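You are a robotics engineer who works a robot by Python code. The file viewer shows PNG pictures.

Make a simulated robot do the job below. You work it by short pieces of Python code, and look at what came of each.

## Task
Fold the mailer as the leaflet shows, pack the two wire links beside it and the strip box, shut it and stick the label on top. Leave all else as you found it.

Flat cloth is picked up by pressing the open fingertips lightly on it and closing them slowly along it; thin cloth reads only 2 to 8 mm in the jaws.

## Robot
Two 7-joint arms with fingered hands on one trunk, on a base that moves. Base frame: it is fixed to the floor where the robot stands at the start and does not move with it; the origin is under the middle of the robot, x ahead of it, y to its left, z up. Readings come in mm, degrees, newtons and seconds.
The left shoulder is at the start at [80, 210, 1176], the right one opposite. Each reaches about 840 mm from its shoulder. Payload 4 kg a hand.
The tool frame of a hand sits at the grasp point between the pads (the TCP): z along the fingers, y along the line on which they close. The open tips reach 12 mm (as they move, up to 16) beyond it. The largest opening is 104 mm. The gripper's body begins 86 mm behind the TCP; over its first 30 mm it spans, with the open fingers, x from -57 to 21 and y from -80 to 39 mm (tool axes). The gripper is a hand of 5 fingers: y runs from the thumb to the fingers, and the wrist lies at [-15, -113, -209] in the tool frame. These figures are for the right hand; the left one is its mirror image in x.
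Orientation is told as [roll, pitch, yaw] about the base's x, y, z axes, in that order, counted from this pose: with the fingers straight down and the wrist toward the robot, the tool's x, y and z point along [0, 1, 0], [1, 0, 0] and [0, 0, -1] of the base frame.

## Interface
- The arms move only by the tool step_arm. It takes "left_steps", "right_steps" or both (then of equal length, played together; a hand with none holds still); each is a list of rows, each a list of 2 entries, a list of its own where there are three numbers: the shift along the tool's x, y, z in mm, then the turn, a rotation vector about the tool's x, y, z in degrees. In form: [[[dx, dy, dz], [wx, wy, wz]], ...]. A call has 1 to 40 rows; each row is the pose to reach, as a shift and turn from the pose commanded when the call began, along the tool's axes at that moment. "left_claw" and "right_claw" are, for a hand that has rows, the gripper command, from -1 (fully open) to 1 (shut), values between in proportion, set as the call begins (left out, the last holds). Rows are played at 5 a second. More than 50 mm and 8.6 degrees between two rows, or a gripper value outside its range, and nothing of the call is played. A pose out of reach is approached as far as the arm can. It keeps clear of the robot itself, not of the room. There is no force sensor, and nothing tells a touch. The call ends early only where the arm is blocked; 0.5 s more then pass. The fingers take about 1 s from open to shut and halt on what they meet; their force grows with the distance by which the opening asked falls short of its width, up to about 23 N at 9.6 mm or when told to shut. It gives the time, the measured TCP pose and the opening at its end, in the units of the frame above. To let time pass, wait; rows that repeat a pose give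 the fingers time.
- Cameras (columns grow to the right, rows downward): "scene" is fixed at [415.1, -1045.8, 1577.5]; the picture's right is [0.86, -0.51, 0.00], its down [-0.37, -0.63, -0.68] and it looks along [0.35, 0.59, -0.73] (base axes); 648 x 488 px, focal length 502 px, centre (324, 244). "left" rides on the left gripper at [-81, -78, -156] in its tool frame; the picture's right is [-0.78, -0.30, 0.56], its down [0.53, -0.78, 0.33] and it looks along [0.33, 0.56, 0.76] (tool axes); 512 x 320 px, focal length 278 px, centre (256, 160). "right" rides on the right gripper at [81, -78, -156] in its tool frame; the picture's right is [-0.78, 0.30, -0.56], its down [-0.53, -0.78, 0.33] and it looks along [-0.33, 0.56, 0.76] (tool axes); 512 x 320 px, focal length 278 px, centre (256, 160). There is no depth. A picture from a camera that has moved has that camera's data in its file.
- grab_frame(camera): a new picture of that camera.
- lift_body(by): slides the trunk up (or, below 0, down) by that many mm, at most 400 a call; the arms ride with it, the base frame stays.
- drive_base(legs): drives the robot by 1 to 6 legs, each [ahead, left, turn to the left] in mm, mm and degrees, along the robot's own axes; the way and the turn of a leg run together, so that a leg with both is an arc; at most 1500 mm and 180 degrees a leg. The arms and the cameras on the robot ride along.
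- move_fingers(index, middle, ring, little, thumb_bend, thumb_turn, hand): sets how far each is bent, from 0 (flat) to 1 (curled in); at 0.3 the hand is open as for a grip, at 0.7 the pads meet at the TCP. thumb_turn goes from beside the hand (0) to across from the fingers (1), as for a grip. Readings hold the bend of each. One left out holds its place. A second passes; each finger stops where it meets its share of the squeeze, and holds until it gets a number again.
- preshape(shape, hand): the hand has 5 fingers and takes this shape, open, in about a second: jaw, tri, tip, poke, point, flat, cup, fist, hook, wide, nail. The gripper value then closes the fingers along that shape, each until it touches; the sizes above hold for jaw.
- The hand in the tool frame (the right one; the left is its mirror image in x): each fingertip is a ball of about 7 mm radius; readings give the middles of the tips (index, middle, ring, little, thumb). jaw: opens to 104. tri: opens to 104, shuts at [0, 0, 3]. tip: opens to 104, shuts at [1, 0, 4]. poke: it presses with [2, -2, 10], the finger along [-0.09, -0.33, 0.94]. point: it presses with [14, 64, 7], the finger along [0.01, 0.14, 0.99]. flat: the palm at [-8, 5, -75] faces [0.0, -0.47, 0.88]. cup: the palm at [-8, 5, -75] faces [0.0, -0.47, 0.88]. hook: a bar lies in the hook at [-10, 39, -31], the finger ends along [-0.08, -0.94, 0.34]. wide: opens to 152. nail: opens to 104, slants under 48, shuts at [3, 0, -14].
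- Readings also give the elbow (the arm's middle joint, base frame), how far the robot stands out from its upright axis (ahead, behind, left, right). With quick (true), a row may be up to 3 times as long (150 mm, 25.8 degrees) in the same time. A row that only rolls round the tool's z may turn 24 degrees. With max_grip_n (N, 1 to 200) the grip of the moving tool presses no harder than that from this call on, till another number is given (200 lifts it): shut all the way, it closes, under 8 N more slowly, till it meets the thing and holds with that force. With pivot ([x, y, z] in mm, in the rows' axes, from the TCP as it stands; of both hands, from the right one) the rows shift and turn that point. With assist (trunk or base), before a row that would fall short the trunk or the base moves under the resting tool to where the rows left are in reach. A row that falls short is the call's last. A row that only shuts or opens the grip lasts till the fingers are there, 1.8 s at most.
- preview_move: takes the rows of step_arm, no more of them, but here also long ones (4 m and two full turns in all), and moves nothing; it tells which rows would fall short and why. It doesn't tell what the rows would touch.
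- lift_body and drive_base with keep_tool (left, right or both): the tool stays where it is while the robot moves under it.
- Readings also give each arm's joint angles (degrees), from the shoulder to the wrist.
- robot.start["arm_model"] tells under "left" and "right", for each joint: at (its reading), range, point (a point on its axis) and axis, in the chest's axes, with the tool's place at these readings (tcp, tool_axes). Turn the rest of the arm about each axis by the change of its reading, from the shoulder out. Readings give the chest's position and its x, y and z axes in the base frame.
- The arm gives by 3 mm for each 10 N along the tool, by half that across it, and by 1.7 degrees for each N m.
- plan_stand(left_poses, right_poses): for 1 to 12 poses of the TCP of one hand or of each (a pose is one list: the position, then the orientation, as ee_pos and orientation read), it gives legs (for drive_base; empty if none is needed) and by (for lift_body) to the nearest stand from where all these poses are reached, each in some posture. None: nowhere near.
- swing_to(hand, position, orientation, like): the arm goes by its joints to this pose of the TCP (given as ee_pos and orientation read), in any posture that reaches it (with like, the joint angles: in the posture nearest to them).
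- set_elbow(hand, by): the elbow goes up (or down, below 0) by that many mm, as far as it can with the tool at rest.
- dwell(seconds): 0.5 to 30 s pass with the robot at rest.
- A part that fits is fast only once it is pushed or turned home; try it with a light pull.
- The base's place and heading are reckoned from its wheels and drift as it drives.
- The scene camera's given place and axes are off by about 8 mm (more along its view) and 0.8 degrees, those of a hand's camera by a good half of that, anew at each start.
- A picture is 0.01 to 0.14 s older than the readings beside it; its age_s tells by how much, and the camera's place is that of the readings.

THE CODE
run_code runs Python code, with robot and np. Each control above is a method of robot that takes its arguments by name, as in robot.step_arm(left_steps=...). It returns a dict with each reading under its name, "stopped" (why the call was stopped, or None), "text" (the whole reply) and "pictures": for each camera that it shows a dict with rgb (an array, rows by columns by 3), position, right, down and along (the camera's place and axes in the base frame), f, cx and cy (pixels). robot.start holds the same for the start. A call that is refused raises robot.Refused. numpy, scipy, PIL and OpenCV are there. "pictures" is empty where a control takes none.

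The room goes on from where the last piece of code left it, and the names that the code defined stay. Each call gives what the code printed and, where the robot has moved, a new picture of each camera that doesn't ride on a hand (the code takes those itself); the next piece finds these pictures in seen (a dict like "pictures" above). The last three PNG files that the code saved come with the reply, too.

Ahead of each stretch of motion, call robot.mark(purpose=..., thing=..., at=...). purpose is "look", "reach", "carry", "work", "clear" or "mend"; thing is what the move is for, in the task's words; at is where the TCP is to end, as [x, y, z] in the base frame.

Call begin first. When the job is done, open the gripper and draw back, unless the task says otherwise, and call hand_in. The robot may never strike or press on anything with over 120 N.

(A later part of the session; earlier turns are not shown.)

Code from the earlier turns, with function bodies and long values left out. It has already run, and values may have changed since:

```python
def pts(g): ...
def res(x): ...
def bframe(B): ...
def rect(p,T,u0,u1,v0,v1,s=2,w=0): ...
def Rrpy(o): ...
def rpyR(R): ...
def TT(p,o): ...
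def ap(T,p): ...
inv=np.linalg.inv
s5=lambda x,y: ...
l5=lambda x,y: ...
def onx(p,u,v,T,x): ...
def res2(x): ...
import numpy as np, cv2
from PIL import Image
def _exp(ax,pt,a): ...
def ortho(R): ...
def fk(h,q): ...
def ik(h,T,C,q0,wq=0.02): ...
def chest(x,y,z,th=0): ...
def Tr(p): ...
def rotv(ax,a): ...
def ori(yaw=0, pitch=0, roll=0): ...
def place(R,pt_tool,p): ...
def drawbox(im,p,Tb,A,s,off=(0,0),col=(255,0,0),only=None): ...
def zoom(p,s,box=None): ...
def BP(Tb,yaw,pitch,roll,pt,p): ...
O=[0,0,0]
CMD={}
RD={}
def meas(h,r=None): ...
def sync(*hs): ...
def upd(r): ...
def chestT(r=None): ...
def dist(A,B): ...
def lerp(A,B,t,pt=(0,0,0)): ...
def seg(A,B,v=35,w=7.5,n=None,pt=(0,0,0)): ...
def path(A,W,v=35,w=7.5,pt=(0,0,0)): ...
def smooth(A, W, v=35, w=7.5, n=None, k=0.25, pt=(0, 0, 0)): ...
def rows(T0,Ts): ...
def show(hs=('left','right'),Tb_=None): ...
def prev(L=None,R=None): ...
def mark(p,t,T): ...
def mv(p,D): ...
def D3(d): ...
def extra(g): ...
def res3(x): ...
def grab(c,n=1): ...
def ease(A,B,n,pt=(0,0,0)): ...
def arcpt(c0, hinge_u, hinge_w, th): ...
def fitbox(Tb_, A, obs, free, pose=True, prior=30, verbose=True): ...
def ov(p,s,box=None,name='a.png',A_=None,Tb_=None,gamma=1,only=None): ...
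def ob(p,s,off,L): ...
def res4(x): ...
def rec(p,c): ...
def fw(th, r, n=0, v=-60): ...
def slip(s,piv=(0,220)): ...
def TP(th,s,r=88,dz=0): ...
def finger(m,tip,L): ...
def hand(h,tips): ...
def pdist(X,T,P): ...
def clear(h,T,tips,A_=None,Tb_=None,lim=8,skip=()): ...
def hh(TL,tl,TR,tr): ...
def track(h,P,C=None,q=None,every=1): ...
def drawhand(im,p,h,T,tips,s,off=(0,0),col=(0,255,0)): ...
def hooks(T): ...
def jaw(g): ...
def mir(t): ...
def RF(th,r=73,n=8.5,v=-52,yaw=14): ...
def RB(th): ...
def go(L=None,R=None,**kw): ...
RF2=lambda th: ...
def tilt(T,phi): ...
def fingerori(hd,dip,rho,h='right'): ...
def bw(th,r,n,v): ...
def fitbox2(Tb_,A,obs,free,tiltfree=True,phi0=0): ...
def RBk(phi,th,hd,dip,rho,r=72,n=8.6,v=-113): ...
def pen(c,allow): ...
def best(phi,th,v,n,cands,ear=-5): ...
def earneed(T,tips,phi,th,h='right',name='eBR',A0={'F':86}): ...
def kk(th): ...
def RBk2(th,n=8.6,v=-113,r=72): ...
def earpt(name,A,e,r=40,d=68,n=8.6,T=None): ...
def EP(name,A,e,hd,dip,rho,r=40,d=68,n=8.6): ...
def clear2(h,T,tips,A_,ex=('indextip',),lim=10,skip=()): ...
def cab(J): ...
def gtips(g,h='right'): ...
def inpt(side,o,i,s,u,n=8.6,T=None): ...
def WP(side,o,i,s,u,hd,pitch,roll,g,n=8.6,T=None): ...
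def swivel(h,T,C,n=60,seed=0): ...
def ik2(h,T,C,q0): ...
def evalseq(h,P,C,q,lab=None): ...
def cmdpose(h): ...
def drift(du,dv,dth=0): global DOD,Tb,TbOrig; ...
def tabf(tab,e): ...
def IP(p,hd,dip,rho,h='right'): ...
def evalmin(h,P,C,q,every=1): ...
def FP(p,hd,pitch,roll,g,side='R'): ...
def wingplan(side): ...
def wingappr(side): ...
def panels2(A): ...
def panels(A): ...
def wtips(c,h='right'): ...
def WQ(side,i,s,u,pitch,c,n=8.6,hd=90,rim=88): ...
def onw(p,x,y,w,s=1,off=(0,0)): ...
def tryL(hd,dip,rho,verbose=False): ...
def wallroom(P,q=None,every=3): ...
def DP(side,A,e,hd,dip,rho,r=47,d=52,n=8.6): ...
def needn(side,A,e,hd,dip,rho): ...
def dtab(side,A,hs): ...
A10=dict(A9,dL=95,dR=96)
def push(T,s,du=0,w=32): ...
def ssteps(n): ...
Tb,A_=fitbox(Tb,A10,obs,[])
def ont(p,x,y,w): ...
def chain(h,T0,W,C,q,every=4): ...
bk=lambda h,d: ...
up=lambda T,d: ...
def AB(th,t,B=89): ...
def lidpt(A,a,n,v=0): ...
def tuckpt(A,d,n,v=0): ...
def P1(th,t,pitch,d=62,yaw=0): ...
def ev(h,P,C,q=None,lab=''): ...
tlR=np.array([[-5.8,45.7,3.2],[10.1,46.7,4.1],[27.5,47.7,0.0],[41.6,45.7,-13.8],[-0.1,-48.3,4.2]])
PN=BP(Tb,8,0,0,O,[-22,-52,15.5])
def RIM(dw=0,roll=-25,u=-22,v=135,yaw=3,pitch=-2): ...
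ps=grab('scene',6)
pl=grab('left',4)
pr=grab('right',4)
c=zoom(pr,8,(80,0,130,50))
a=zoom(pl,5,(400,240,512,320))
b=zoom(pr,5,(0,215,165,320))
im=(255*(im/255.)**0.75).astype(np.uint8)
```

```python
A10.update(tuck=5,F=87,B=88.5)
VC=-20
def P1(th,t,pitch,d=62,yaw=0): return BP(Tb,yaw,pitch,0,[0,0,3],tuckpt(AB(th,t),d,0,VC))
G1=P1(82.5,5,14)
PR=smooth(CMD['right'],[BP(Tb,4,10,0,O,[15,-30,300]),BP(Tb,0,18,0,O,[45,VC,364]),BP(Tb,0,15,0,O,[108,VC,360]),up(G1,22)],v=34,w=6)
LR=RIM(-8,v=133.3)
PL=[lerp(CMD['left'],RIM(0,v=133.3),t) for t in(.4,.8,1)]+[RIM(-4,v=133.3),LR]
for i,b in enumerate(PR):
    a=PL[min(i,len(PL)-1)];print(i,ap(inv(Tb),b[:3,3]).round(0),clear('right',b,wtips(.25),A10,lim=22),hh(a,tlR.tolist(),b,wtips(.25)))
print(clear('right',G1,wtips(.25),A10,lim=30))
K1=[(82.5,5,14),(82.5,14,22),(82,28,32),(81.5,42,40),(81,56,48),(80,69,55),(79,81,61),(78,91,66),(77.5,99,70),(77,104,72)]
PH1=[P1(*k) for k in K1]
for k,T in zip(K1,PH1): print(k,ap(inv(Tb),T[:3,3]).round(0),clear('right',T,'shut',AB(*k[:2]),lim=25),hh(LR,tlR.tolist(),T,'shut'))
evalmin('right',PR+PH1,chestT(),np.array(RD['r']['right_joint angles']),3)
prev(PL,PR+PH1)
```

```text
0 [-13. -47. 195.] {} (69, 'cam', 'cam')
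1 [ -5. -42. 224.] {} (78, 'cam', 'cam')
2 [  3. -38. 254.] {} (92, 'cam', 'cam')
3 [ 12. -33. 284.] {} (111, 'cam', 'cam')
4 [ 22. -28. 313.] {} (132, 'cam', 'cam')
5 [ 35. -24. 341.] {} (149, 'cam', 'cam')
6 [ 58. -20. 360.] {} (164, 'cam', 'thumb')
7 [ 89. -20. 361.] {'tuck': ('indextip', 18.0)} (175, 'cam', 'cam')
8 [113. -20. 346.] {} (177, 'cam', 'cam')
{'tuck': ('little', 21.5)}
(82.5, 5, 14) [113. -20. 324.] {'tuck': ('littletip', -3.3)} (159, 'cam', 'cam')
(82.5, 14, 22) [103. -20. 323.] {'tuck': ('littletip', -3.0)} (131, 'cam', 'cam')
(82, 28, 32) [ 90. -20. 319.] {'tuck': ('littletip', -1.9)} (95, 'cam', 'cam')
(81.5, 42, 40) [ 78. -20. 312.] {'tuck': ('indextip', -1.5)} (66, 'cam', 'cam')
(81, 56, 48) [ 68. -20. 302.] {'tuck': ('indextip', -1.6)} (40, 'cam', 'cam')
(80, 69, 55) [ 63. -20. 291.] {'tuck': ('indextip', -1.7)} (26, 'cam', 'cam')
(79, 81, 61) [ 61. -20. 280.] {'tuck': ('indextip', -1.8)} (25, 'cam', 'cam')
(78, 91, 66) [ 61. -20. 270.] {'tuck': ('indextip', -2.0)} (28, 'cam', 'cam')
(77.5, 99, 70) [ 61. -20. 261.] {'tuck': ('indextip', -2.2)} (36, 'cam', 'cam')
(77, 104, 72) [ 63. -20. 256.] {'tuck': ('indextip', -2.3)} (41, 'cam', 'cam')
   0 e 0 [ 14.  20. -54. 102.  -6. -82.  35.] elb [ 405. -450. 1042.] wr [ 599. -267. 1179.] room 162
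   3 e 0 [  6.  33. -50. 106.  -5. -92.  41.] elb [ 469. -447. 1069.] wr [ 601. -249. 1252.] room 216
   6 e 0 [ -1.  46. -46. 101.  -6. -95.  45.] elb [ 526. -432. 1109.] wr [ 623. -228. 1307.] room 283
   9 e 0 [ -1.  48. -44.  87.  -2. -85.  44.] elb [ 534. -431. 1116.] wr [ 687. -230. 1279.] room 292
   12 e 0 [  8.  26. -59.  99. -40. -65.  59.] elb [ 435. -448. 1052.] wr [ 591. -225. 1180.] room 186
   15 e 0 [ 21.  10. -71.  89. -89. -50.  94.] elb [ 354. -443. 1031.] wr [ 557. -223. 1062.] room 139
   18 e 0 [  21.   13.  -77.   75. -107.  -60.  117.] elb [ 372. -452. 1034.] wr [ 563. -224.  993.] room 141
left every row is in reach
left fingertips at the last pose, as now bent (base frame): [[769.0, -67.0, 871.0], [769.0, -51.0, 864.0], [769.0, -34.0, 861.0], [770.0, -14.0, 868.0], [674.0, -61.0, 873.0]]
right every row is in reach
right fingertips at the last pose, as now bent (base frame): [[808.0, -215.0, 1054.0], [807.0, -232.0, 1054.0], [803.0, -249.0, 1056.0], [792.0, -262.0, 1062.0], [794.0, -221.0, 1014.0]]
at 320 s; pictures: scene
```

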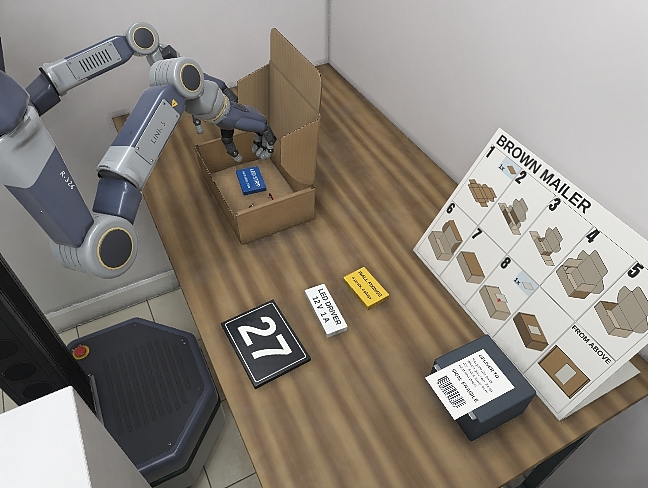

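```python
VC=-40
G1=P1(82.5,5,14)
PR=smooth(CMD['right'],[BP(Tb,4,10,0,O,[15,-45,300]),BP(Tb,0,18,0,O,[45,VC,364]),BP(Tb,0,15,0,O,[108,VC,360]),up(G1,20)],v=34,w=6)
LR=RIM(-8,-29,v=133.3,yaw=2.9,pitch=-2.2)
print(ap(inv(Tb)@LR,RD['r']['left_fingertips']).round(1))
LR0=up(LR,8)
PL=[lerp(CMD['left'],LR0,t) for t in(.35,.7,.92,1)]+[up(LR,4),LR]
PH1=[P1(*k) for k in K1]
print([hh(LR,tlR.tolist(),T,'shut')[0] for T in PH1])
mark('reach','mailer: tuck flap',G1)
go(PL,PR,rc=0.3,max_grip_n=200)
show()
ps=grab('scene',6);pl=grab('left',4);pr=grab('right',4)
ov(ps,3,(130,10,360,270),'a.png',A10);ov(pl,2,None,'b.png',A10);ov(pr,2,None,'c.png',A10)
```

```text
[[ 26.3 133.   91.2]
 [ 25.  147.1  84.1]
 [ 23.9 164.   78.1]
 [ 24.4 185.2  83.6]
 [-69.1 134.2  92.7]]
[173, 147, 115, 89, 69, 60, 57, 59, 64, 68]
left tcp(box) [-19.6 140.3  97.6] err [1.3 2.6 3.8] [-0.4 -0.6 -0.2] gap 78.9 wide bend [0.39, 0.39, 0.4, 0.4, 0.39, 0.98]
   tips tool [[-5.9, 47.5, 3.3], [10.0, 46.6, 3.5], [27.7, 46.6, 0.5], [43.5, 48.0, -14.6], [0.5, -48.3, 3.1]]
   tips box [[28.2, 135.8, 96.3], [26.4, 149.5, 88.3], [25.5, 166.4, 82.3], [26.0, 187.6, 87.6], [-67.8, 136.9, 96.0]]
   q [4.3, -1.6, 9.2, 93.2, 34.3, -61.1, -8.4] elbow [319.5, 7.1, 1030.5]
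right tcp(box) [113.1 -40.3 344.1] err [-0.4 -0.3  0.4] [-0.1 -0.   0.3] gap 52.4 wide bend [0.5, 0.49, 0.5, 0.5, 0.51, 1.0]
   tips tool [[6.1, 34.7, 3.8], [-10.9, 34.6, 3.2], [-28.2, 33.8, 0.0], [-42.7, 36.1, -12.2], [-0.1, -34.8, 2.3]]
   tips box [[147.7, -34.0, 348.8], [147.5, -51.0, 349.4], [146.1, -68.3, 352.3], [145.4, -82.8, 364.7], [79.9, -40.5, 333.4]]
   q [0.8, 49.1, -41.6, 89.8, -0.5, -87.6, 40.4] elbow [537.6, -441.7, 1120.0]
clock 322.6 chest [257.2, -194.3, 1327.0]
at 323 s; pictures: scene, a.png, b.png, c.png
```

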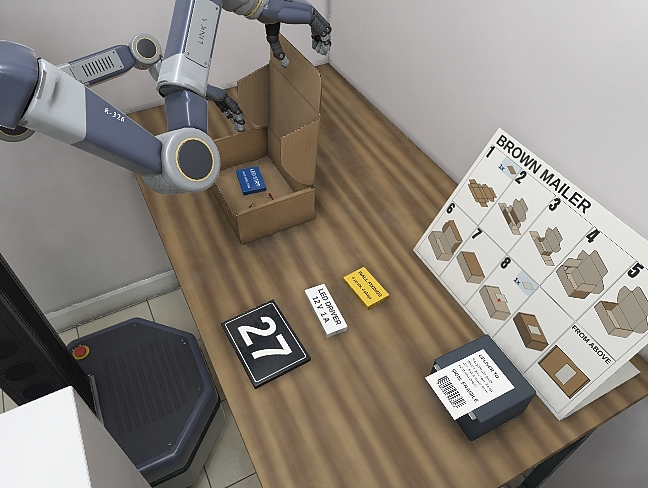

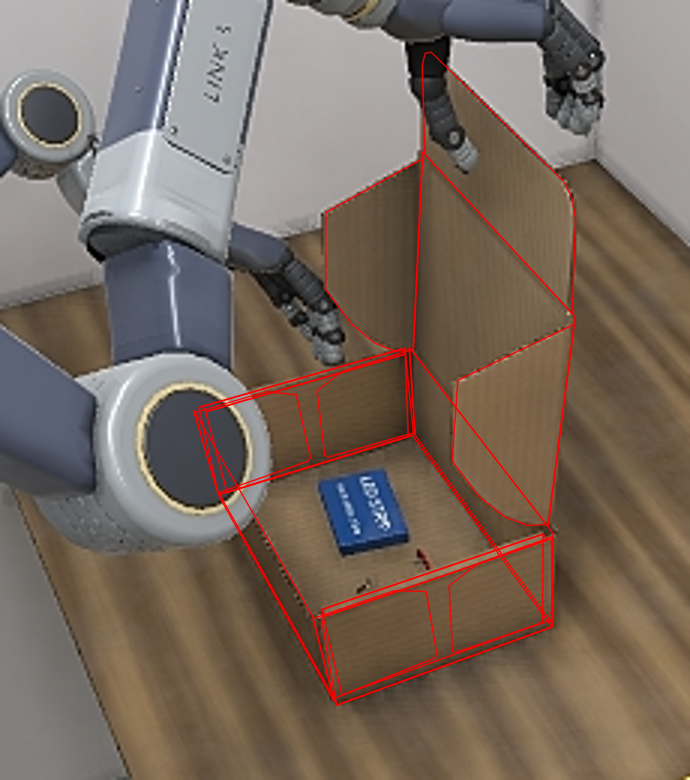

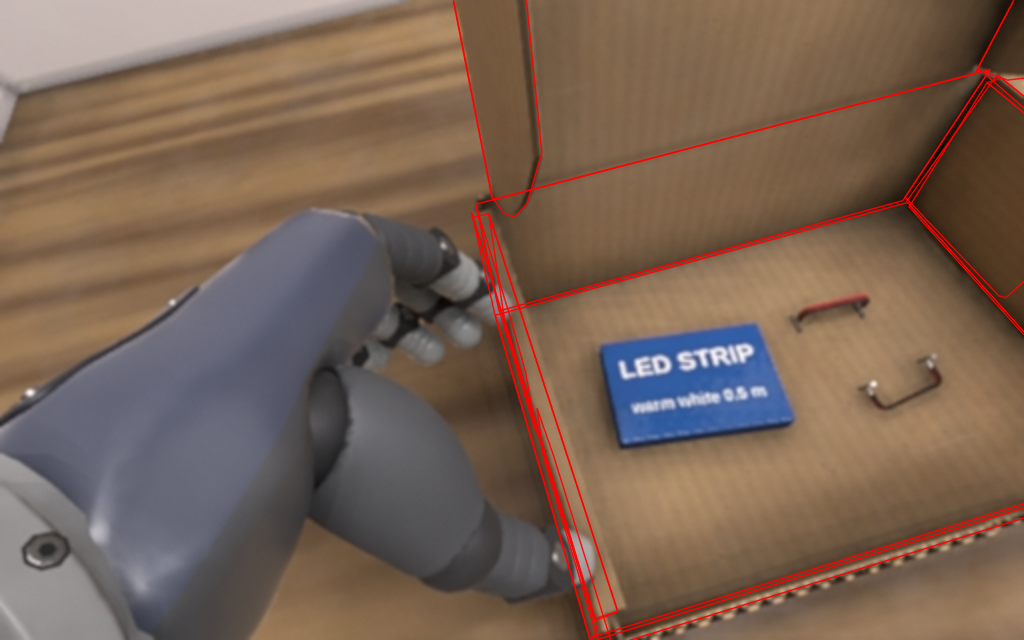

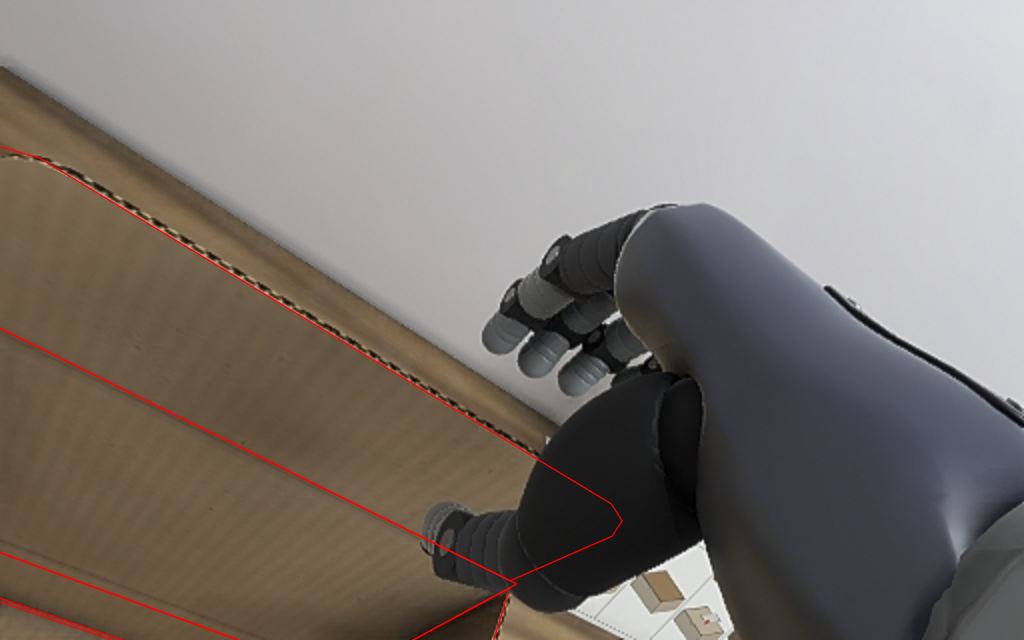

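```python
mark('work','mailer: tuck flap',PH1[-1])
go(None,[lerp(CMD['right'],G1,.6),G1])
go(None,[G1],rc=1,max_grip_n=15)
show(['right'])
go(None,PH1[1:5])
show()
ps=grab('scene',6);pr=grab('right',4)
Ax=AB(81,56)
ov(ps,3,(130,10,360,270),'a.png',Ax);ov(pr,2,None,'c.png',Ax)
```

```text
right tcp(box) [113.4 -39.8 324.6] err [-0.1  0.2  0.9] [-0.2  0.2  0.7] gap 0.8 wide bend [0.71, 0.71, 0.71, 0.7, 0.68, 1.0]
   tips tool [[4.8, 3.5, 2.4], [-10.4, 4.3, 2.5], [-26.1, 3.7, 0.4], [-43.6, 7.4, -11.6], [-0.2, -10.1, 2.6]]
   tips box [[117.3, -35.0, 323.1], [118.3, -50.2, 323.2], [117.4, -65.9, 325.2], [118.3, -83.3, 337.8], [104.2, -40.2, 319.7]]
   q [2.2, 46.8, -43.7, 89.4, -1.1, -84.8, 41.3] elbow [526.9, -444.1, 1111.7]
clock 326.1 chest [256.8, -194.3, 1327.1]
left tcp(box) [-20.5 139.   98.3] err [0.4 1.2 4.5] [-0.4 -0.2 -0.2] gap 79.3 wide bend [0.39, 0.4, 0.4, 0.4, 0.39, 0.99]
   tips tool [[-5.5, 47.1, 3.7], [11.1, 46.6, 3.9], [27.7, 46.6, 0.5], [43.5, 48.0, -14.6], [-0.5, -45.1, 4.2]]
   tips box [[26.8, 134.6, 96.1], [25.4, 148.9, 87.8], [24.4, 165.0, 82.6], [25.0, 186.2, 88.0], [-65.5, 134.3, 96.5]]
   q [4.3, -1.2, 9.3, 92.8, 34.0, -61.4, -8.2] elbow [320.7, 6.9, 1028.3]
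right tcp(box) [ 69.3 -38.8 307. ] err [1.  1.2 4.5] [-0.5 -0.2  0.9] gap 1.4 wide bend [0.71, 0.71, 0.71, 0.71, 0.68, 1.0]
   tips tool [[6.2, 4.0, 2.3], [-11.1, 5.0, 2.8], [-27.9, 4.7, 0.3], [-43.0, 6.7, -12.3], [-0.3, -8.2, 2.2]]
   tips box [[73.6, -32.6, 308.4], [74.9, -49.8, 309.0], [73.1, -66.7, 310.5], [65.2, -81.8, 320.5], [65.5, -39.3, 299.4]]
   q [15.6, 13.0, -60.2, 101.5, -56.4, -51.0, 62.2] elbow [370.2, -445.7, 1033.4]
clock 327.7 chest [253.8, -192.3, 1327.7]
at 328 s; pictures: scene, a.png, c.png
```

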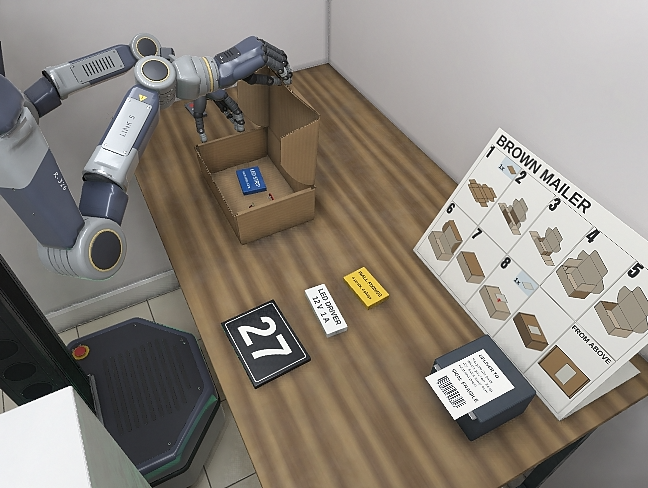

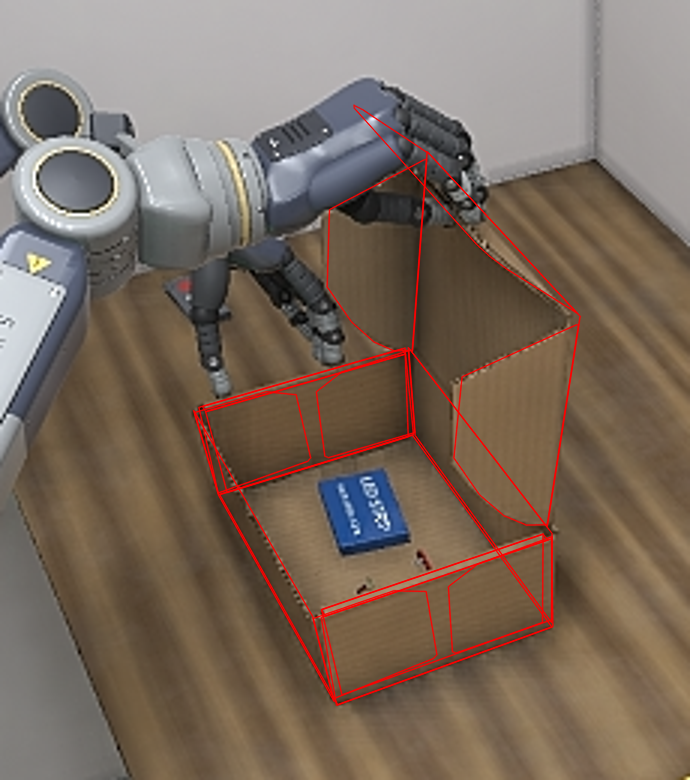

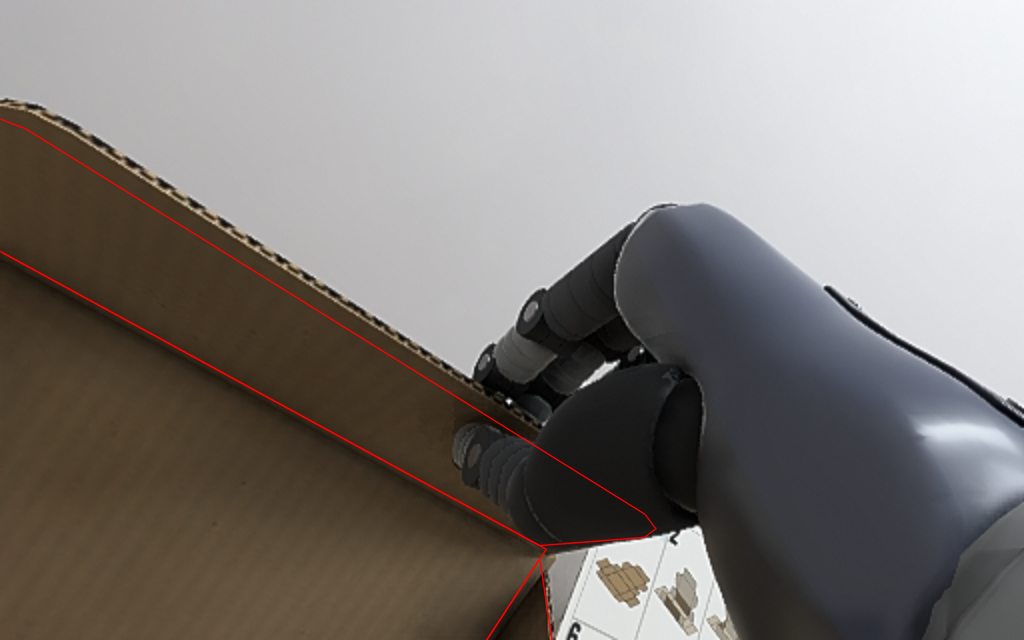

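```python
K1b=[(80,69,55),(79,81,61),(78,92,66),(77.5,101,70),(77,107,72)]
go(None,[P1(*k) for k in K1b])
show()
ps=grab('scene',6);pr=grab('right',4)
Ax=AB(77,104)
ov(ps,3,(130,10,360,270),'a.png',Ax);ov(pr,2,None,'c.png',Ax)
```

```text
left tcp(box) [-20.6 138.9  98.3] err [0.3 1.1 4.5] [-0.2 -0.3 -0.1] gap 79.7 wide bend [0.39, 0.4, 0.4, 0.4, 0.39, 0.99]
   tips tool [[-5.5, 47.1, 3.7], [11.1, 46.6, 3.9], [27.7, 46.6, 0.5], [43.5, 48.0, -14.6], [0.5, -45.4, 4.5]]
   tips box [[26.7, 134.6, 96.2], [25.3, 148.9, 87.9], [24.3, 165.0, 82.8], [24.8, 186.2, 88.2], [-66.0, 134.9, 95.6]]
   q [4.3, -1.3, 9.2, 92.8, 33.9, -61.2, -8.2] elbow [319.3, 4.9, 1028.3]
right tcp(box) [ 62.7 -40.6 256.8] err [-0.1 -0.6  4.3] [-0.4 -0.4  0.2] gap 1.1 wide bend [0.71, 0.71, 0.71, 0.71, 0.68, 1.0]
   tips tool [[6.2, 4.0, 2.3], [-11.1, 5.0, 2.8], [-26.8, 3.5, 1.2], [-43.0, 5.5, -13.8], [-0.2, -8.7, 3.5]]
   tips box [[66.1, -34.4, 259.9], [66.9, -51.7, 260.8], [65.0, -67.4, 260.0], [51.3, -83.6, 266.5], [63.4, -40.9, 247.5]]
   q [20.9, 5.0, -64.2, 76.9, -121.8, -51.0, 122.6] elbow [330.6, -430.0, 1028.8]
clock 329.1 chest [253.9, -192.1, 1327.8]
at 329 s; pictures: scene, a.png, c.png
```

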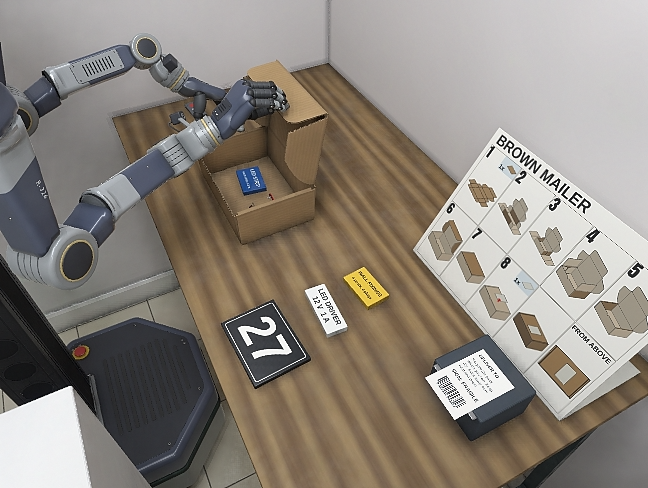

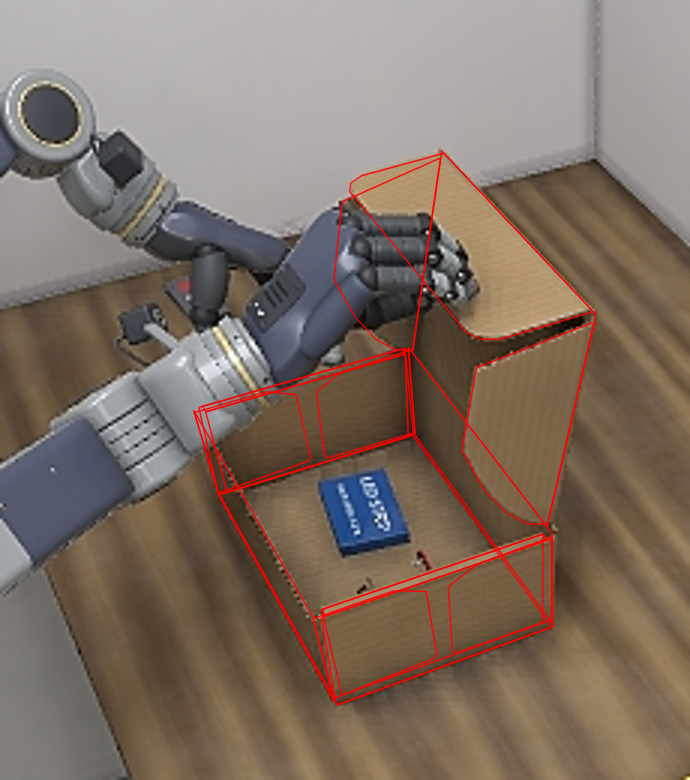

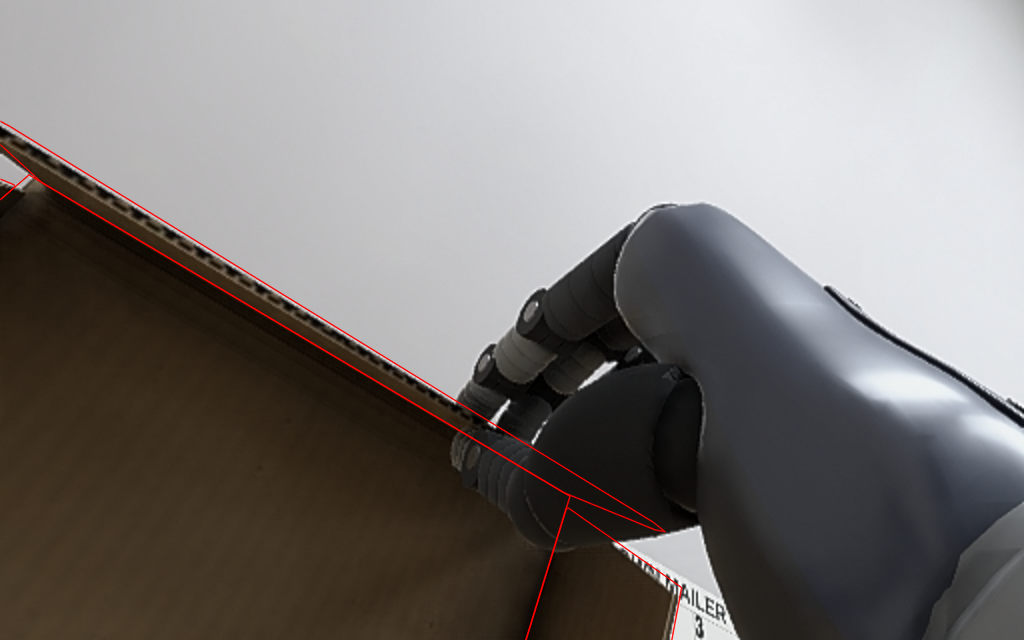

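```python
from scipy.optimize import brentq
def dists(T,tips,A):
    C,Rr,N=hand('right',tips);X=ap(T,C);Pn=panels(A);th_=np.array(['thumb' in n for n in N]);out={}
    for k in('lid','tuck','F','dR'):
        d=pdist(X,Tb@Pn[k][0],Pn[k][1])-Rr
        for nm,m in(('t',th_),('f',~th_)):
            i=np.argmin(np.where(m,d,1e9));out[k+'_'+nm]=(round(float(d[i]),1),str(N[i]))
    return out
def P2(th,t,d,c,n=9.4,yaw=0):
    tips=wtips(c);A=AB(th,t,89.5);pt=tuckpt(A,d,n,VC);Tl=Tb@panels(A)['lid'][0]
    C,Rr,N=hand('right',tips);m=np.array([any(k in n_ for k in('index','middle','ring','little')) for n_ in N])
    def f(p):
        Q=ap(inv(Tl)@BP(Tb,yaw,p,0,tips[4],pt),C[m]);sd=np.where(Q[:,0]<=344,-Q[:,2],np.hypot(Q[:,0]-344,Q[:,2]))-1.4-Rr[m];return sd.min()
    ps_=np.arange(70,-60,-3.);v=[f(p) for p in ps_];i=next(i for i,x in enumerate(v) if x<0)
    p=brentq(f,ps_[i],ps_[i-1]);T=BP(Tb,yaw,p,0,tips[4],pt)
    return T,p,344-ap(inv(Tl)@T,tips[1])[0]
for c in(-0.05,-0.2,-0.3):
    print('claw',c,wtips(c)[1],wtips(c)[4])
    for th,t,d in((110,64,76),(120,64,76),(130,64,76),(134,72,72),(138,84,68),(142,95,64),(146,103,60),(151,104,56),(157,104,53)):
        T,p,a=P2(th,t,d,c);D_=dists(T,wtips(c),AB(th,t,89.5))
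        print(' ',th,t,d,'pitch %.0f a %.0f'%(p,a),ap(inv(Tb),T[:3,3]).round(0)[[0,2]],'tip',tuckpt(AB(th,t,89.5),82,0).round(0)[[0,2]],{k:v for k,v in D_.items() if v[0]<12})
```

```text
claw -0.05 [-11.0, 45.1, 4.0] [0.0, -56.1, 3.2]
  110 64 76 pitch -23 a 28 [  9. 248.] tip [-51. 259.] {'lid_f': (-0.0, 'indextip'), 'tuck_t': (0.0, 'thumbtip')}
  120 64 76 pitch -13 a 28 [-17. 232.] tip [-78. 232.] {'lid_f': (0.0, 'indextip'), 'tuck_t': (-0.0, 'thumbtip')}
  130 64 76 pitch -3 a 28 [-40. 211.] tip [-100.  201.] {'lid_f': (0.0, 'indextip'), 'tuck_t': (-0.0, 'thumbtip')}
  134 72 72 pitch 2 a 37 [-42. 195.] tip [-102.  177.] {'lid_f': (0.0, 'indextip'), 'tuck_t': (-0.0, 'thumbtip')}
  138 84 68 pitch 7 a 51 [-38. 176.] tip [-98. 149.] {'lid_f': (-0.0, 'indextip'), 'tuck_t': (-0.0, 'thumbtip')}
  142 95 64 pitch 9 a 66 [-32. 159.] tip [-89. 127.] {'lid_f': (0.0, 'indextip'), 'tuck_t': (0.0, 'thumbtip')}
  146 103 60 pitch 10 a 78 [-27. 146.] tip [-81. 109.] {'lid_f': (-0.0, 'indextip'), 'tuck_t': (-0.0, 'thumbtip')}
  151 104 56 pitch 12 a 82 [-28. 136.] tip [-80.  94.] {'lid_f': (-0.0, 'indextip'), 'tuck_t': (0.0, 'thumbtip')}
  157 104 53 pitch 16 a 83 [-31. 125.] tip [-80.  76.] {'lid_t': (10.0, 'thumb'), 'lid_f': (-0.0, 'indextip'), 'tuck_t': (-0.0, 'thumbtip'), 'F_t': (8.8, 'thumbtip')}
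claw -0.2 [-11.0, 50.6, 4.0] [0.0, -63.0, 3.2]
  110 64 76 pitch -30 a 45 [ 13. 239.] tip [-51. 259.] {'lid_f': (0.0, 'indextip'), 'tuck_t': (0.0, 'thumbtip')}
  120 64 76 pitch -20 a 45 [-12. 224.] tip [-78. 232.] {'lid_f': (0.0, 'indextip'), 'tuck_t': (-0.0, 'thumbtip')}
  130 64 76 pitch -10 a 45 [-33. 204.] tip [-100.  201.] {'lid_f': (0.0, 'indextip'), 'tuck_t': (-0.0, 'thumbtip')}
  134 72 72 pitch -5 a 55 [-35. 188.] tip [-102.  177.] {'lid_f': (0.0, 'indextip'), 'tuck_t': (-0.0, 'thumbtip')}
  138 84 68 pitch -0 a 69 [-31. 169.] tip [-98. 149.] {'lid_f': (0.0, 'indextip'), 'tuck_t': (-0.0, 'thumbtip')}
  142 95 64 pitch 3 a 83 [-24. 153.] tip [-89. 127.] {'lid_t': (11.6, 'thumb'), 'lid_f': (0.0, 'indextip'), 'tuck_t': (0.0, 'thumbtip')}
  146 103 60 pitch 4 a 94 [-19. 141.] tip [-81. 109.] {'lid_t': (-0.1, 'thumb'), 'lid_f': (0.0, 'indextip'), 'tuck_t': (-0.4, 'thumb')}
  151 104 56 pitch 6 a 97 [-20. 132.] tip [-80.  94.] {'lid_t': (-3.4, 'thumb'), 'lid_f': (-0.0, 'indextip'), 'tuck_t': (-3.4, 'thumb')}
  157 104 53 pitch 11 a 99 [-23. 121.] tip [-80.  76.] {'lid_t': (-3.9, 'thumb'), 'lid_f': (-0.0, 'middletip'), 'tuck_t': (-4.7, 'thumb'), 'F_t': (8.8, 'thumbtip')}
claw -0.3 [-11.0, 54.2, 4.0] [0.0, -67.6, 3.2]
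  110 64 76 pitch -33 a 56 [ 15. 233.] tip [-51. 259.] {'lid_f': (-0.0, 'indextip'), 'tuck_t': (-0.0, 'thumbtip')}
  120 64 76 pitch -23 a 56 [ -9. 218.] tip [-78. 232.] {'lid_f': (0.0, 'indextip'), 'tuck_t': (-0.0, 'thumbtip')}
  130 64 76 pitch -13 a 56 [-29. 200.] tip [-100.  201.] {'lid_f': (-0.0, 'indextip'), 'tuck_t': (-0.0, 'thumbtip')}
  134 72 72 pitch -8 a 65 [-30. 183.] tip [-102.  177.] {'lid_f': (0.0, 'indextip'), 'tuck_t': (-0.0, 'thumbtip')}
  138 84 68 pitch -3 a 79 [-26. 165.] tip [-98. 149.] {'lid_f': (-0.0, 'indextip'), 'tuck_t': (-0.0, 'thumbtip')}
  142 95 64 pitch -1 a 94 [-20. 149.] tip [-89. 127.] {'lid_t': (5.7, 'thumb'), 'lid_f': (0.0, 'indextip'), 'tuck_t': (0.0, 'thumbtip')}
  146 103 60 pitch 1 a 105 [-14. 138.] tip [-81. 109.] {'lid_t': (-5.6, 'thumb'), 'lid_f': (0.0, 'middletip'), 'tuck_t': (-5.6, 'thumb')}
  151 104 56 pitch 4 a 107 [-15. 129.] tip [-80.  94.] {'lid_t': (-7.6, 'thumb'), 'lid_f': (0.0, 'middletip'), 'tuck_t': (-7.6, 'thumb')}
  157 104 53 pitch 8 a 108 [-18. 119.] tip [-80.  76.] {'lid_t': (-7.9, 'thumb'), 'lid_f': (0.0, 'middletip'), 'tuck_t': (-8.9, 'thumb'), 'F_t': (8.8, 'thumbtip')}
at 329 s; pictures: none, as the robot has not moved
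```

```python
def rtips(g):
    z=-0.0 if g<95 else -(g-95)*0.12
    return np.array([[6,g/2+6.5,3.8+z],[-11,g/2+6.8,3.9+z],[-27.5,g/2+7,0.3+z],[-43,g/2+7,-13-max(0,g-70)*0.18],[0,-g/2-8.3,3+z]]).round(1).tolist()
wt_old=wtips
def P2(th,t,d,g,n=9.4,yaw=0):
    tips=rtips(g);A=AB(th,t,89.5);pt=tuckpt(A,d,n,VC);Tl=Tb@panels(A)['lid'][0]
    C,Rr,N=hand('right',tips);m=np.array([any(k in n_ for k in('index','middle','ring','little')) for n_ in N])
    def f(p):
        Q=ap(inv(Tl)@BP(Tb,yaw,p,0,tips[4],pt),C[m]);sd=np.where(Q[:,0]<=344,-Q[:,2],np.hypot(Q[:,0]-344,Q[:,2]))-1.4-Rr[m];return sd.min()
    ps_=np.arange(70,-60,-3.);v=[f(p) for p in ps_];i=next(i for i,x in enumerate(v) if x<0)
    p=brentq(f,ps_[i],ps_[i-1]);T=BP(Tb,yaw,p,0,tips[4],pt)
    return T,p,344-ap(inv(Tl)@T,tips[1])[0]
gW=106
def PA(th,a,p,n=8.6): return BP(Tb,0,p,0,rtips(gW)[1],lidpt(AB(th,64,89.5),a,n,VC-11))
rel=[BP(Tb,0,p,0,O,[u,VC,w]) for u,w,p in((63,256,71),(64,262,68),(65,268,63),(66,273,56),(68,276,49),(70,277,41),(72,275,33),(74,271,25),(75,264,17),(74,256,10))]
gs=[5,30,60,90]+[gW]*6
for T,g in zip(rel,gs):
    print(g,[{k:v for k,v in dists(T,rtips(g),AB(82.5,t)).items() if v[0]<14} for t in(58,66)])
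pull=[(84,16,4,13),(94,16,1,8.6),(104,16,-1,8.6),(114,16,-2,8.6),(123,16,-3,8.6),(130,16,-3,8.6),(134,16,-3,8.6)]
PP=[PA(*k) for k in pull]
for k,T in zip(pull,PP):
    print(k,ap(inv(Tb),T[:3,3]).round(0),[{k_:v for k_,v in dists(T,rtips(gW),AB(k[0],t,89.5)).items() if v[0]<14} for t in(58,68)],hh(LR,tlR.tolist(),T,rtips(gW))[0])
for g in(70,76):
  for th,t,d in((137,66,76),(139,74,72),(141,85,68),(143,95,64),(146,104,60),(151,104,56),(157,104,53)):
    T,p,a=P2(th,t,d,g);D_=dists(T,rtips(g),AB(th,t,89.5))
    print(g,th,t,d,'pitch %.0f a %.0f'%(p,a),ap(inv(Tb),T[:3,3]).round(0)[[0,2]],{k:v for k,v in D_.items() if v[0]<16},hh(LR,tlR.tolist(),T,rtips(g))[0])
evalmin('right',rel+PP,chestT(),np.array(RD['r']['right_joint angles']),2)
prev(None,rel+PP+[P2(146,104,60,72)[0]])
```

```text
5 [{'tuck_f': (6.3, 'middle')}, {'tuck_f': (-4.5, 'middle')}]
30 [{'tuck_f': (-9.6, 'middle')}, {'tuck_f': (-8.6, 'middletip')}]
60 [{'tuck_f': (-2.2, 'little')}, {'tuck_f': (8.1, 'little')}]
90 [{'tuck_f': (2.7, 'index')}, {'tuck_f': (13.9, 'index')}]
106 [{'tuck_f': (13.2, 'index')}, {}]
106 [{}, {}]
106 [{}, {}]
106 [{}, {}]
106 [{}, {}]
106 [{'lid_f': (11.3, 'index'), 'tuck_t': (11.7, 'thumb'), 'tuck_f': (11.3, 'index')}, {'lid_f': (11.3, 'index'), 'tuck_t': (8.9, 'thumb'), 'tuck_f': (11.3, 'index')}]
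(84, 16, 4, 13) [ 58. -40. 241.] [{'lid_f': (-7.0, 'index'), 'tuck_t': (9.3, 'thumb'), 'tuck_f': (-8.1, 'index')}, {'lid_f': (-7.0, 'index'), 'tuck_t': (7.9, 'thumb'), 'tuck_f': (-7.7, 'index')}] 114
(94, 16, 1, 8.6) [ 27. -40. 246.] [{'lid_f': (-7.3, 'index'), 'tuck_t': (9.6, 'thumb'), 'tuck_f': (-6.7, 'index')}, {'lid_f': (-7.3, 'index'), 'tuck_t': (10.9, 'thumb'), 'tuck_f': (-6.7, 'index')}] 112
(104, 16, -1, 8.6) [  0. -40. 245.] [{'lid_f': (-4.1, 'index'), 'tuck_t': (8.7, 'thumb'), 'tuck_f': (-4.1, 'index')}, {'lid_f': (-4.1, 'index'), 'tuck_t': (11.3, 'thumb'), 'tuck_f': (-4.1, 'index')}] 109
(114, 16, -2, 8.6) [-25. -40. 239.] [{'lid_f': (-1.1, 'index'), 'tuck_t': (10.0, 'thumb'), 'tuck_f': (-1.1, 'index')}, {'lid_f': (-1.1, 'index'), 'tuck_t': (13.4, 'thumb'), 'tuck_f': (-1.1, 'index')}] 103
(123, 16, -3, 8.6) [-47. -40. 230.] [{'lid_f': (-0.2, 'indextip'), 'tuck_t': (12.5, 'thumb'), 'tuck_f': (1.6, 'index')}, {'lid_f': (-0.2, 'indextip'), 'tuck_f': (1.6, 'index')}] 97
(130, 16, -3, 8.6) [-63. -40. 220.] [{'lid_f': (-0.2, 'indextip'), 'tuck_f': (3.5, 'index')}, {'lid_f': (-0.2, 'indextip'), 'tuck_f': (3.5, 'index')}] 93
(134, 16, -3, 8.6) [-71. -40. 213.] [{'lid_f': (-0.1, 'indextip'), 'tuck_f': (4.6, 'index')}, {'lid_f': (-0.1, 'indextip'), 'tuck_f': (4.6, 'index')}] 91
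70 137 66 76 pitch 19 a 2 [-68. 202.] {'lid_f': (0.0, 'indextip'), 'tuck_t': (-0.0, 'thumbtip'), 'tuck_f': (0.1, 'indextip')} 96
70 139 74 72 pitch 22 a 11 [-65. 190.] {'lid_f': (0.0, 'indextip'), 'tuck_t': (-0.0, 'thumbtip'), 'tuck_f': (4.2, 'index')} 95
70 141 85 68 pitch 24 a 24 [-59. 176.] {'lid_f': (-0.0, 'indextip'), 'tuck_t': (0.0, 'thumbtip'), 'tuck_f': (9.9, 'little')} 94
70 143 95 64 pitch 23 a 39 [-50. 164.] {'lid_f': (0.0, 'indextip'), 'tuck_t': (-0.0, 'thumbtip')} 87
70 146 104 60 pitch 21 a 55 [-41. 151.] {'lid_f': (0.0, 'indextip'), 'tuck_t': (0.0, 'thumbtip')} 81
70 151 104 56 pitch 22 a 59 [-44. 140.] {'lid_f': (0.0, 'indextip'), 'tuck_t': (0.0, 'thumbtip')} 86
70 157 104 53 pitch 25 a 62 [-46. 127.] {'lid_f': (0.0, 'indextip'), 'tuck_t': (0.0, 'thumbtip'), 'F_t': (8.8, 'thumbtip')} 96
76 137 66 76 pitch 12 a 13 [-64. 198.] {'lid_f': (0.0, 'indextip'), 'tuck_t': (-0.0, 'thumbtip'), 'tuck_f': (5.6, 'index')} 87
76 139 74 72 pitch 15 a 22 [-61. 186.] {'lid_f': (-0.0, 'indextip'), 'tuck_t': (0.0, 'thumbtip'), 'tuck_f': (10.3, 'index')} 84
76 141 85 68 pitch 18 a 35 [-53. 172.] {'lid_f': (-0.0, 'indextip'), 'tuck_t': (0.0, 'thumbtip'), 'tuck_f': (15.7, 'index')} 81
76 143 95 64 pitch 17 a 50 [-45. 160.] {'lid_f': (0.0, 'indextip'), 'tuck_t': (-0.0, 'thumbtip')} 76
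76 146 104 60 pitch 16 a 65 [-37. 148.] {'lid_f': (-0.0, 'indextip'), 'tuck_t': (0.0, 'thumbtip')} 71
76 151 104 56 pitch 17 a 68 [-39. 138.] {'lid_f': (0.0, 'indextip'), 'tuck_t': (0.0, 'thumbtip')} 76
76 157 104 53 pitch 21 a 70 [-42. 126.] {'lid_f': (0.0, 'indextip'), 'tuck_t': (-0.0, 'thumbtip'), 'F_t': (8.8, 'thumbtip')} 86
   0 e 0 [  21.    5.  -64.   78. -119.  -49.  121.] elb [ 328. -430. 1029.] wr [ 562. -243.  997.] room 141
   2 e 0 [  20.    4.  -61.   87. -103.  -42.  103.] elb [ 323. -427. 1028.] wr [ 560. -243. 1042.] room 143
   4 e 0 [ 17.  10. -60.  96. -65. -46.  71.] elb [ 351. -436. 1031.] wr [ 569. -244. 1108.] room 143
   6 e 0 [ 11.  22. -56.  99. -34. -63.  53.] elb [ 411. -448. 1046.] wr [ 596. -245. 1169.] room 169
   8 e 0 [  6.  33. -50.  95. -12. -77.  46.] elb [ 464. -447. 1069.] wr [ 639. -248. 1211.] room 213
   10 e 0 [  4.  36. -46.  91.  -1. -85.  42.] elb [ 482. -442. 1079.] wr [ 663. -249. 1221.] room 232
   12 e 0 [  4.  33. -47. 100.  -0. -96.  43.] elb [ 466. -441. 1069.] wr [ 624. -247. 1237.] room 218
   14 e 0 [  5.  26. -50. 106.  -4. -99.  44.] elb [ 433. -439. 1052.] wr [ 584. -245. 1225.] room 190
   16 e 0 [  7.  19. -52. 109.  -9. -97.  44.] elb [ 402. -438. 1041.] wr [ 560. -243. 1208.] room 169
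right every row is in reach
right fingertips at the last pose, as now bent (base frame): [[699.0, -230.0, 929.0], [699.0, -247.0, 929.0], [697.0, -263.0, 930.0], [693.0, -279.0, 944.0], [686.0, -235.0, 924.0]]
at 329 s; pictures: scene
```

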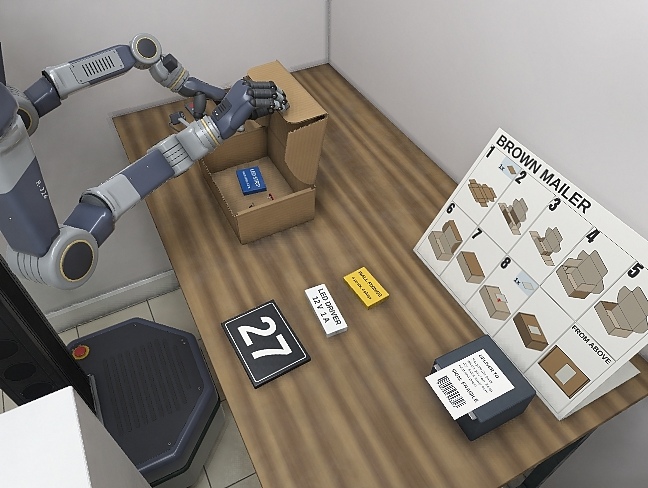

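```python
gW=118
rel=[BP(Tb,0,p,0,O,[u,VC,w]) for u,w,p in((63,256,71),(64,262,68),(64,268,63),(64,273,56),(65,276,48),(66,277,40),(67,275,32),(68,271,24),(69,264,16),(67,255,9))]
pull=[(84,15,3,15),(94,15,0,13),(104,15,-1,11),(114,15,-2,9.5),(123,15,-3,8.6),(130,15,-3,8.6),(134,15,-3,8.6)]
PP=[PA(*k) for k in pull]
for T in rel[5:]: print([{k:v for k,v in dists(T,rtips(gW),AB(82.5,t)).items() if v[0]<16} for t in(58,68)])
for k,T in zip(pull,PP):
    print(k,ap(inv(Tb),T[:3,3]).round(0),[{k_:v for k_,v in dists(T,rtips(gW),AB(k[0]+1,t,89.5)).items() if v[0]<16} for t in(58,68)])
mark('work','mailer: lid',PP[-1])
go(None,rel+PP,rc=1-gW/76,max_grip_n=200)
show()
ps=grab('scene',6);pr=grab('right',4);pl=grab('left',4)
Ax=AB(134,64,89.5)
ov(ps,4,(150,40,350,260),'a.png',Ax);ov(pl,2,None,'b.png',Ax);ov(pr,2,None,'c.png',Ax)
```

```text
[{}, {}]
[{}, {}]
[{}, {}]
[{}, {}]
[{'lid_f': (10.2, 'index'), 'tuck_f': (10.2, 'index')}, {'lid_f': (10.2, 'index'), 'tuck_t': (14.0, 'thumb'), 'tuck_f': (10.2, 'index')}]
(84, 15, 3, 15) [ 54. -40. 241.] [{'lid_f': (-5.1, 'index'), 'tuck_t': (8.7, 'thumb'), 'tuck_f': (-5.1, 'index')}, {'lid_f': (-5.1, 'index'), 'tuck_t': (7.7, 'thumb'), 'tuck_f': (-5.1, 'index')}]
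(94, 15, 0, 13) [ 25. -40. 247.] [{'lid_f': (-1.1, 'index'), 'tuck_t': (9.2, 'thumb'), 'tuck_f': (-1.1, 'index')}, {'lid_f': (-1.1, 'index'), 'tuck_t': (10.2, 'thumb'), 'tuck_f': (-1.1, 'index')}]
(104, 15, -1, 11) [ -4. -40. 246.] [{'lid_f': (0.1, 'index'), 'tuck_t': (11.3, 'thumb'), 'tuck_f': (0.1, 'index')}, {'lid_f': (0.1, 'index'), 'tuck_t': (15.2, 'thumb'), 'tuck_f': (0.1, 'index')}]
(114, 15, -2, 9.5) [-31. -40. 239.] [{'lid_f': (1.8, 'index'), 'tuck_f': (1.8, 'index')}, {'lid_f': (1.8, 'index'), 'tuck_f': (1.8, 'index')}]
(123, 15, -3, 8.6) [-54. -40. 230.] [{'lid_f': (2.5, 'indextip'), 'tuck_f': (3.8, 'index')}, {'lid_f': (2.5, 'indextip'), 'tuck_f': (3.8, 'index')}]
(130, 15, -3, 8.6) [-69. -40. 219.] [{'lid_f': (2.5, 'indextip'), 'tuck_f': (5.8, 'index')}, {'lid_f': (2.5, 'indextip'), 'tuck_f': (5.8, 'index')}]
(134, 15, -3, 8.6) [-78. -40. 213.] [{'lid_f': (2.6, 'indextip'), 'tuck_f': (6.4, 'index')}, {'lid_f': (2.6, 'indextip'), 'tuck_f': (6.4, 'index')}]
left tcp(box) [-20.3 137.2  92.8] err [ 0.6 -0.6 -1. ] [-0.3  0.2 -0.4] gap 76.8 wide bend [0.4, 0.39, 0.4, 0.4, 0.41, 0.99]
   tips tool [[-5.5, 47.1, 3.7], [11.7, 46.7, 3.9], [27.7, 46.6, 0.5], [43.5, 48.0, -14.6], [0.4, -47.9, 2.1]]
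   tips box [[27.0, 132.6, 90.3], [25.6, 147.5, 81.7], [24.6, 163.1, 76.9], [25.3, 184.3, 82.2], [-68.2, 134.4, 92.8]]
   q [4.1, -1.6, 9.0, 92.7, 33.8, -61.1, -8.1] elbow [319.8, 8.0, 1025.3]
right tcp(box) [-77.7 -39.4 214.6] err [0.1 0.6 2. ] [0.2 0.1 0.3] gap 118.6 wide bend [0.26, 0.26, 0.26, 0.22, 0.07, 0.97]
   tips tool [[7.0, 65.7, -0.8], [-11.2, 65.8, 1.0], [-27.2, 65.0, -2.8], [-43.3, 62.9, -23.0], [0.2, -65.5, -3.0]]
   tips box [[-12.1, -32.1, 211.9], [-12.0, -50.3, 210.0], [-12.5, -66.3, 213.8], [-13.4, -82.4, 234.0], [-142.9, -39.6, 221.1]]
   q [6.2, 18.1, -53.0, 111.2, -10.2, -98.3, 44.2] elbow [399.3, -438.9, 1037.5]
clock 332.9 chest [256.5, -193.9, 1327.3]
at 333 s; pictures: scene, a.png, b.png, c.png
```

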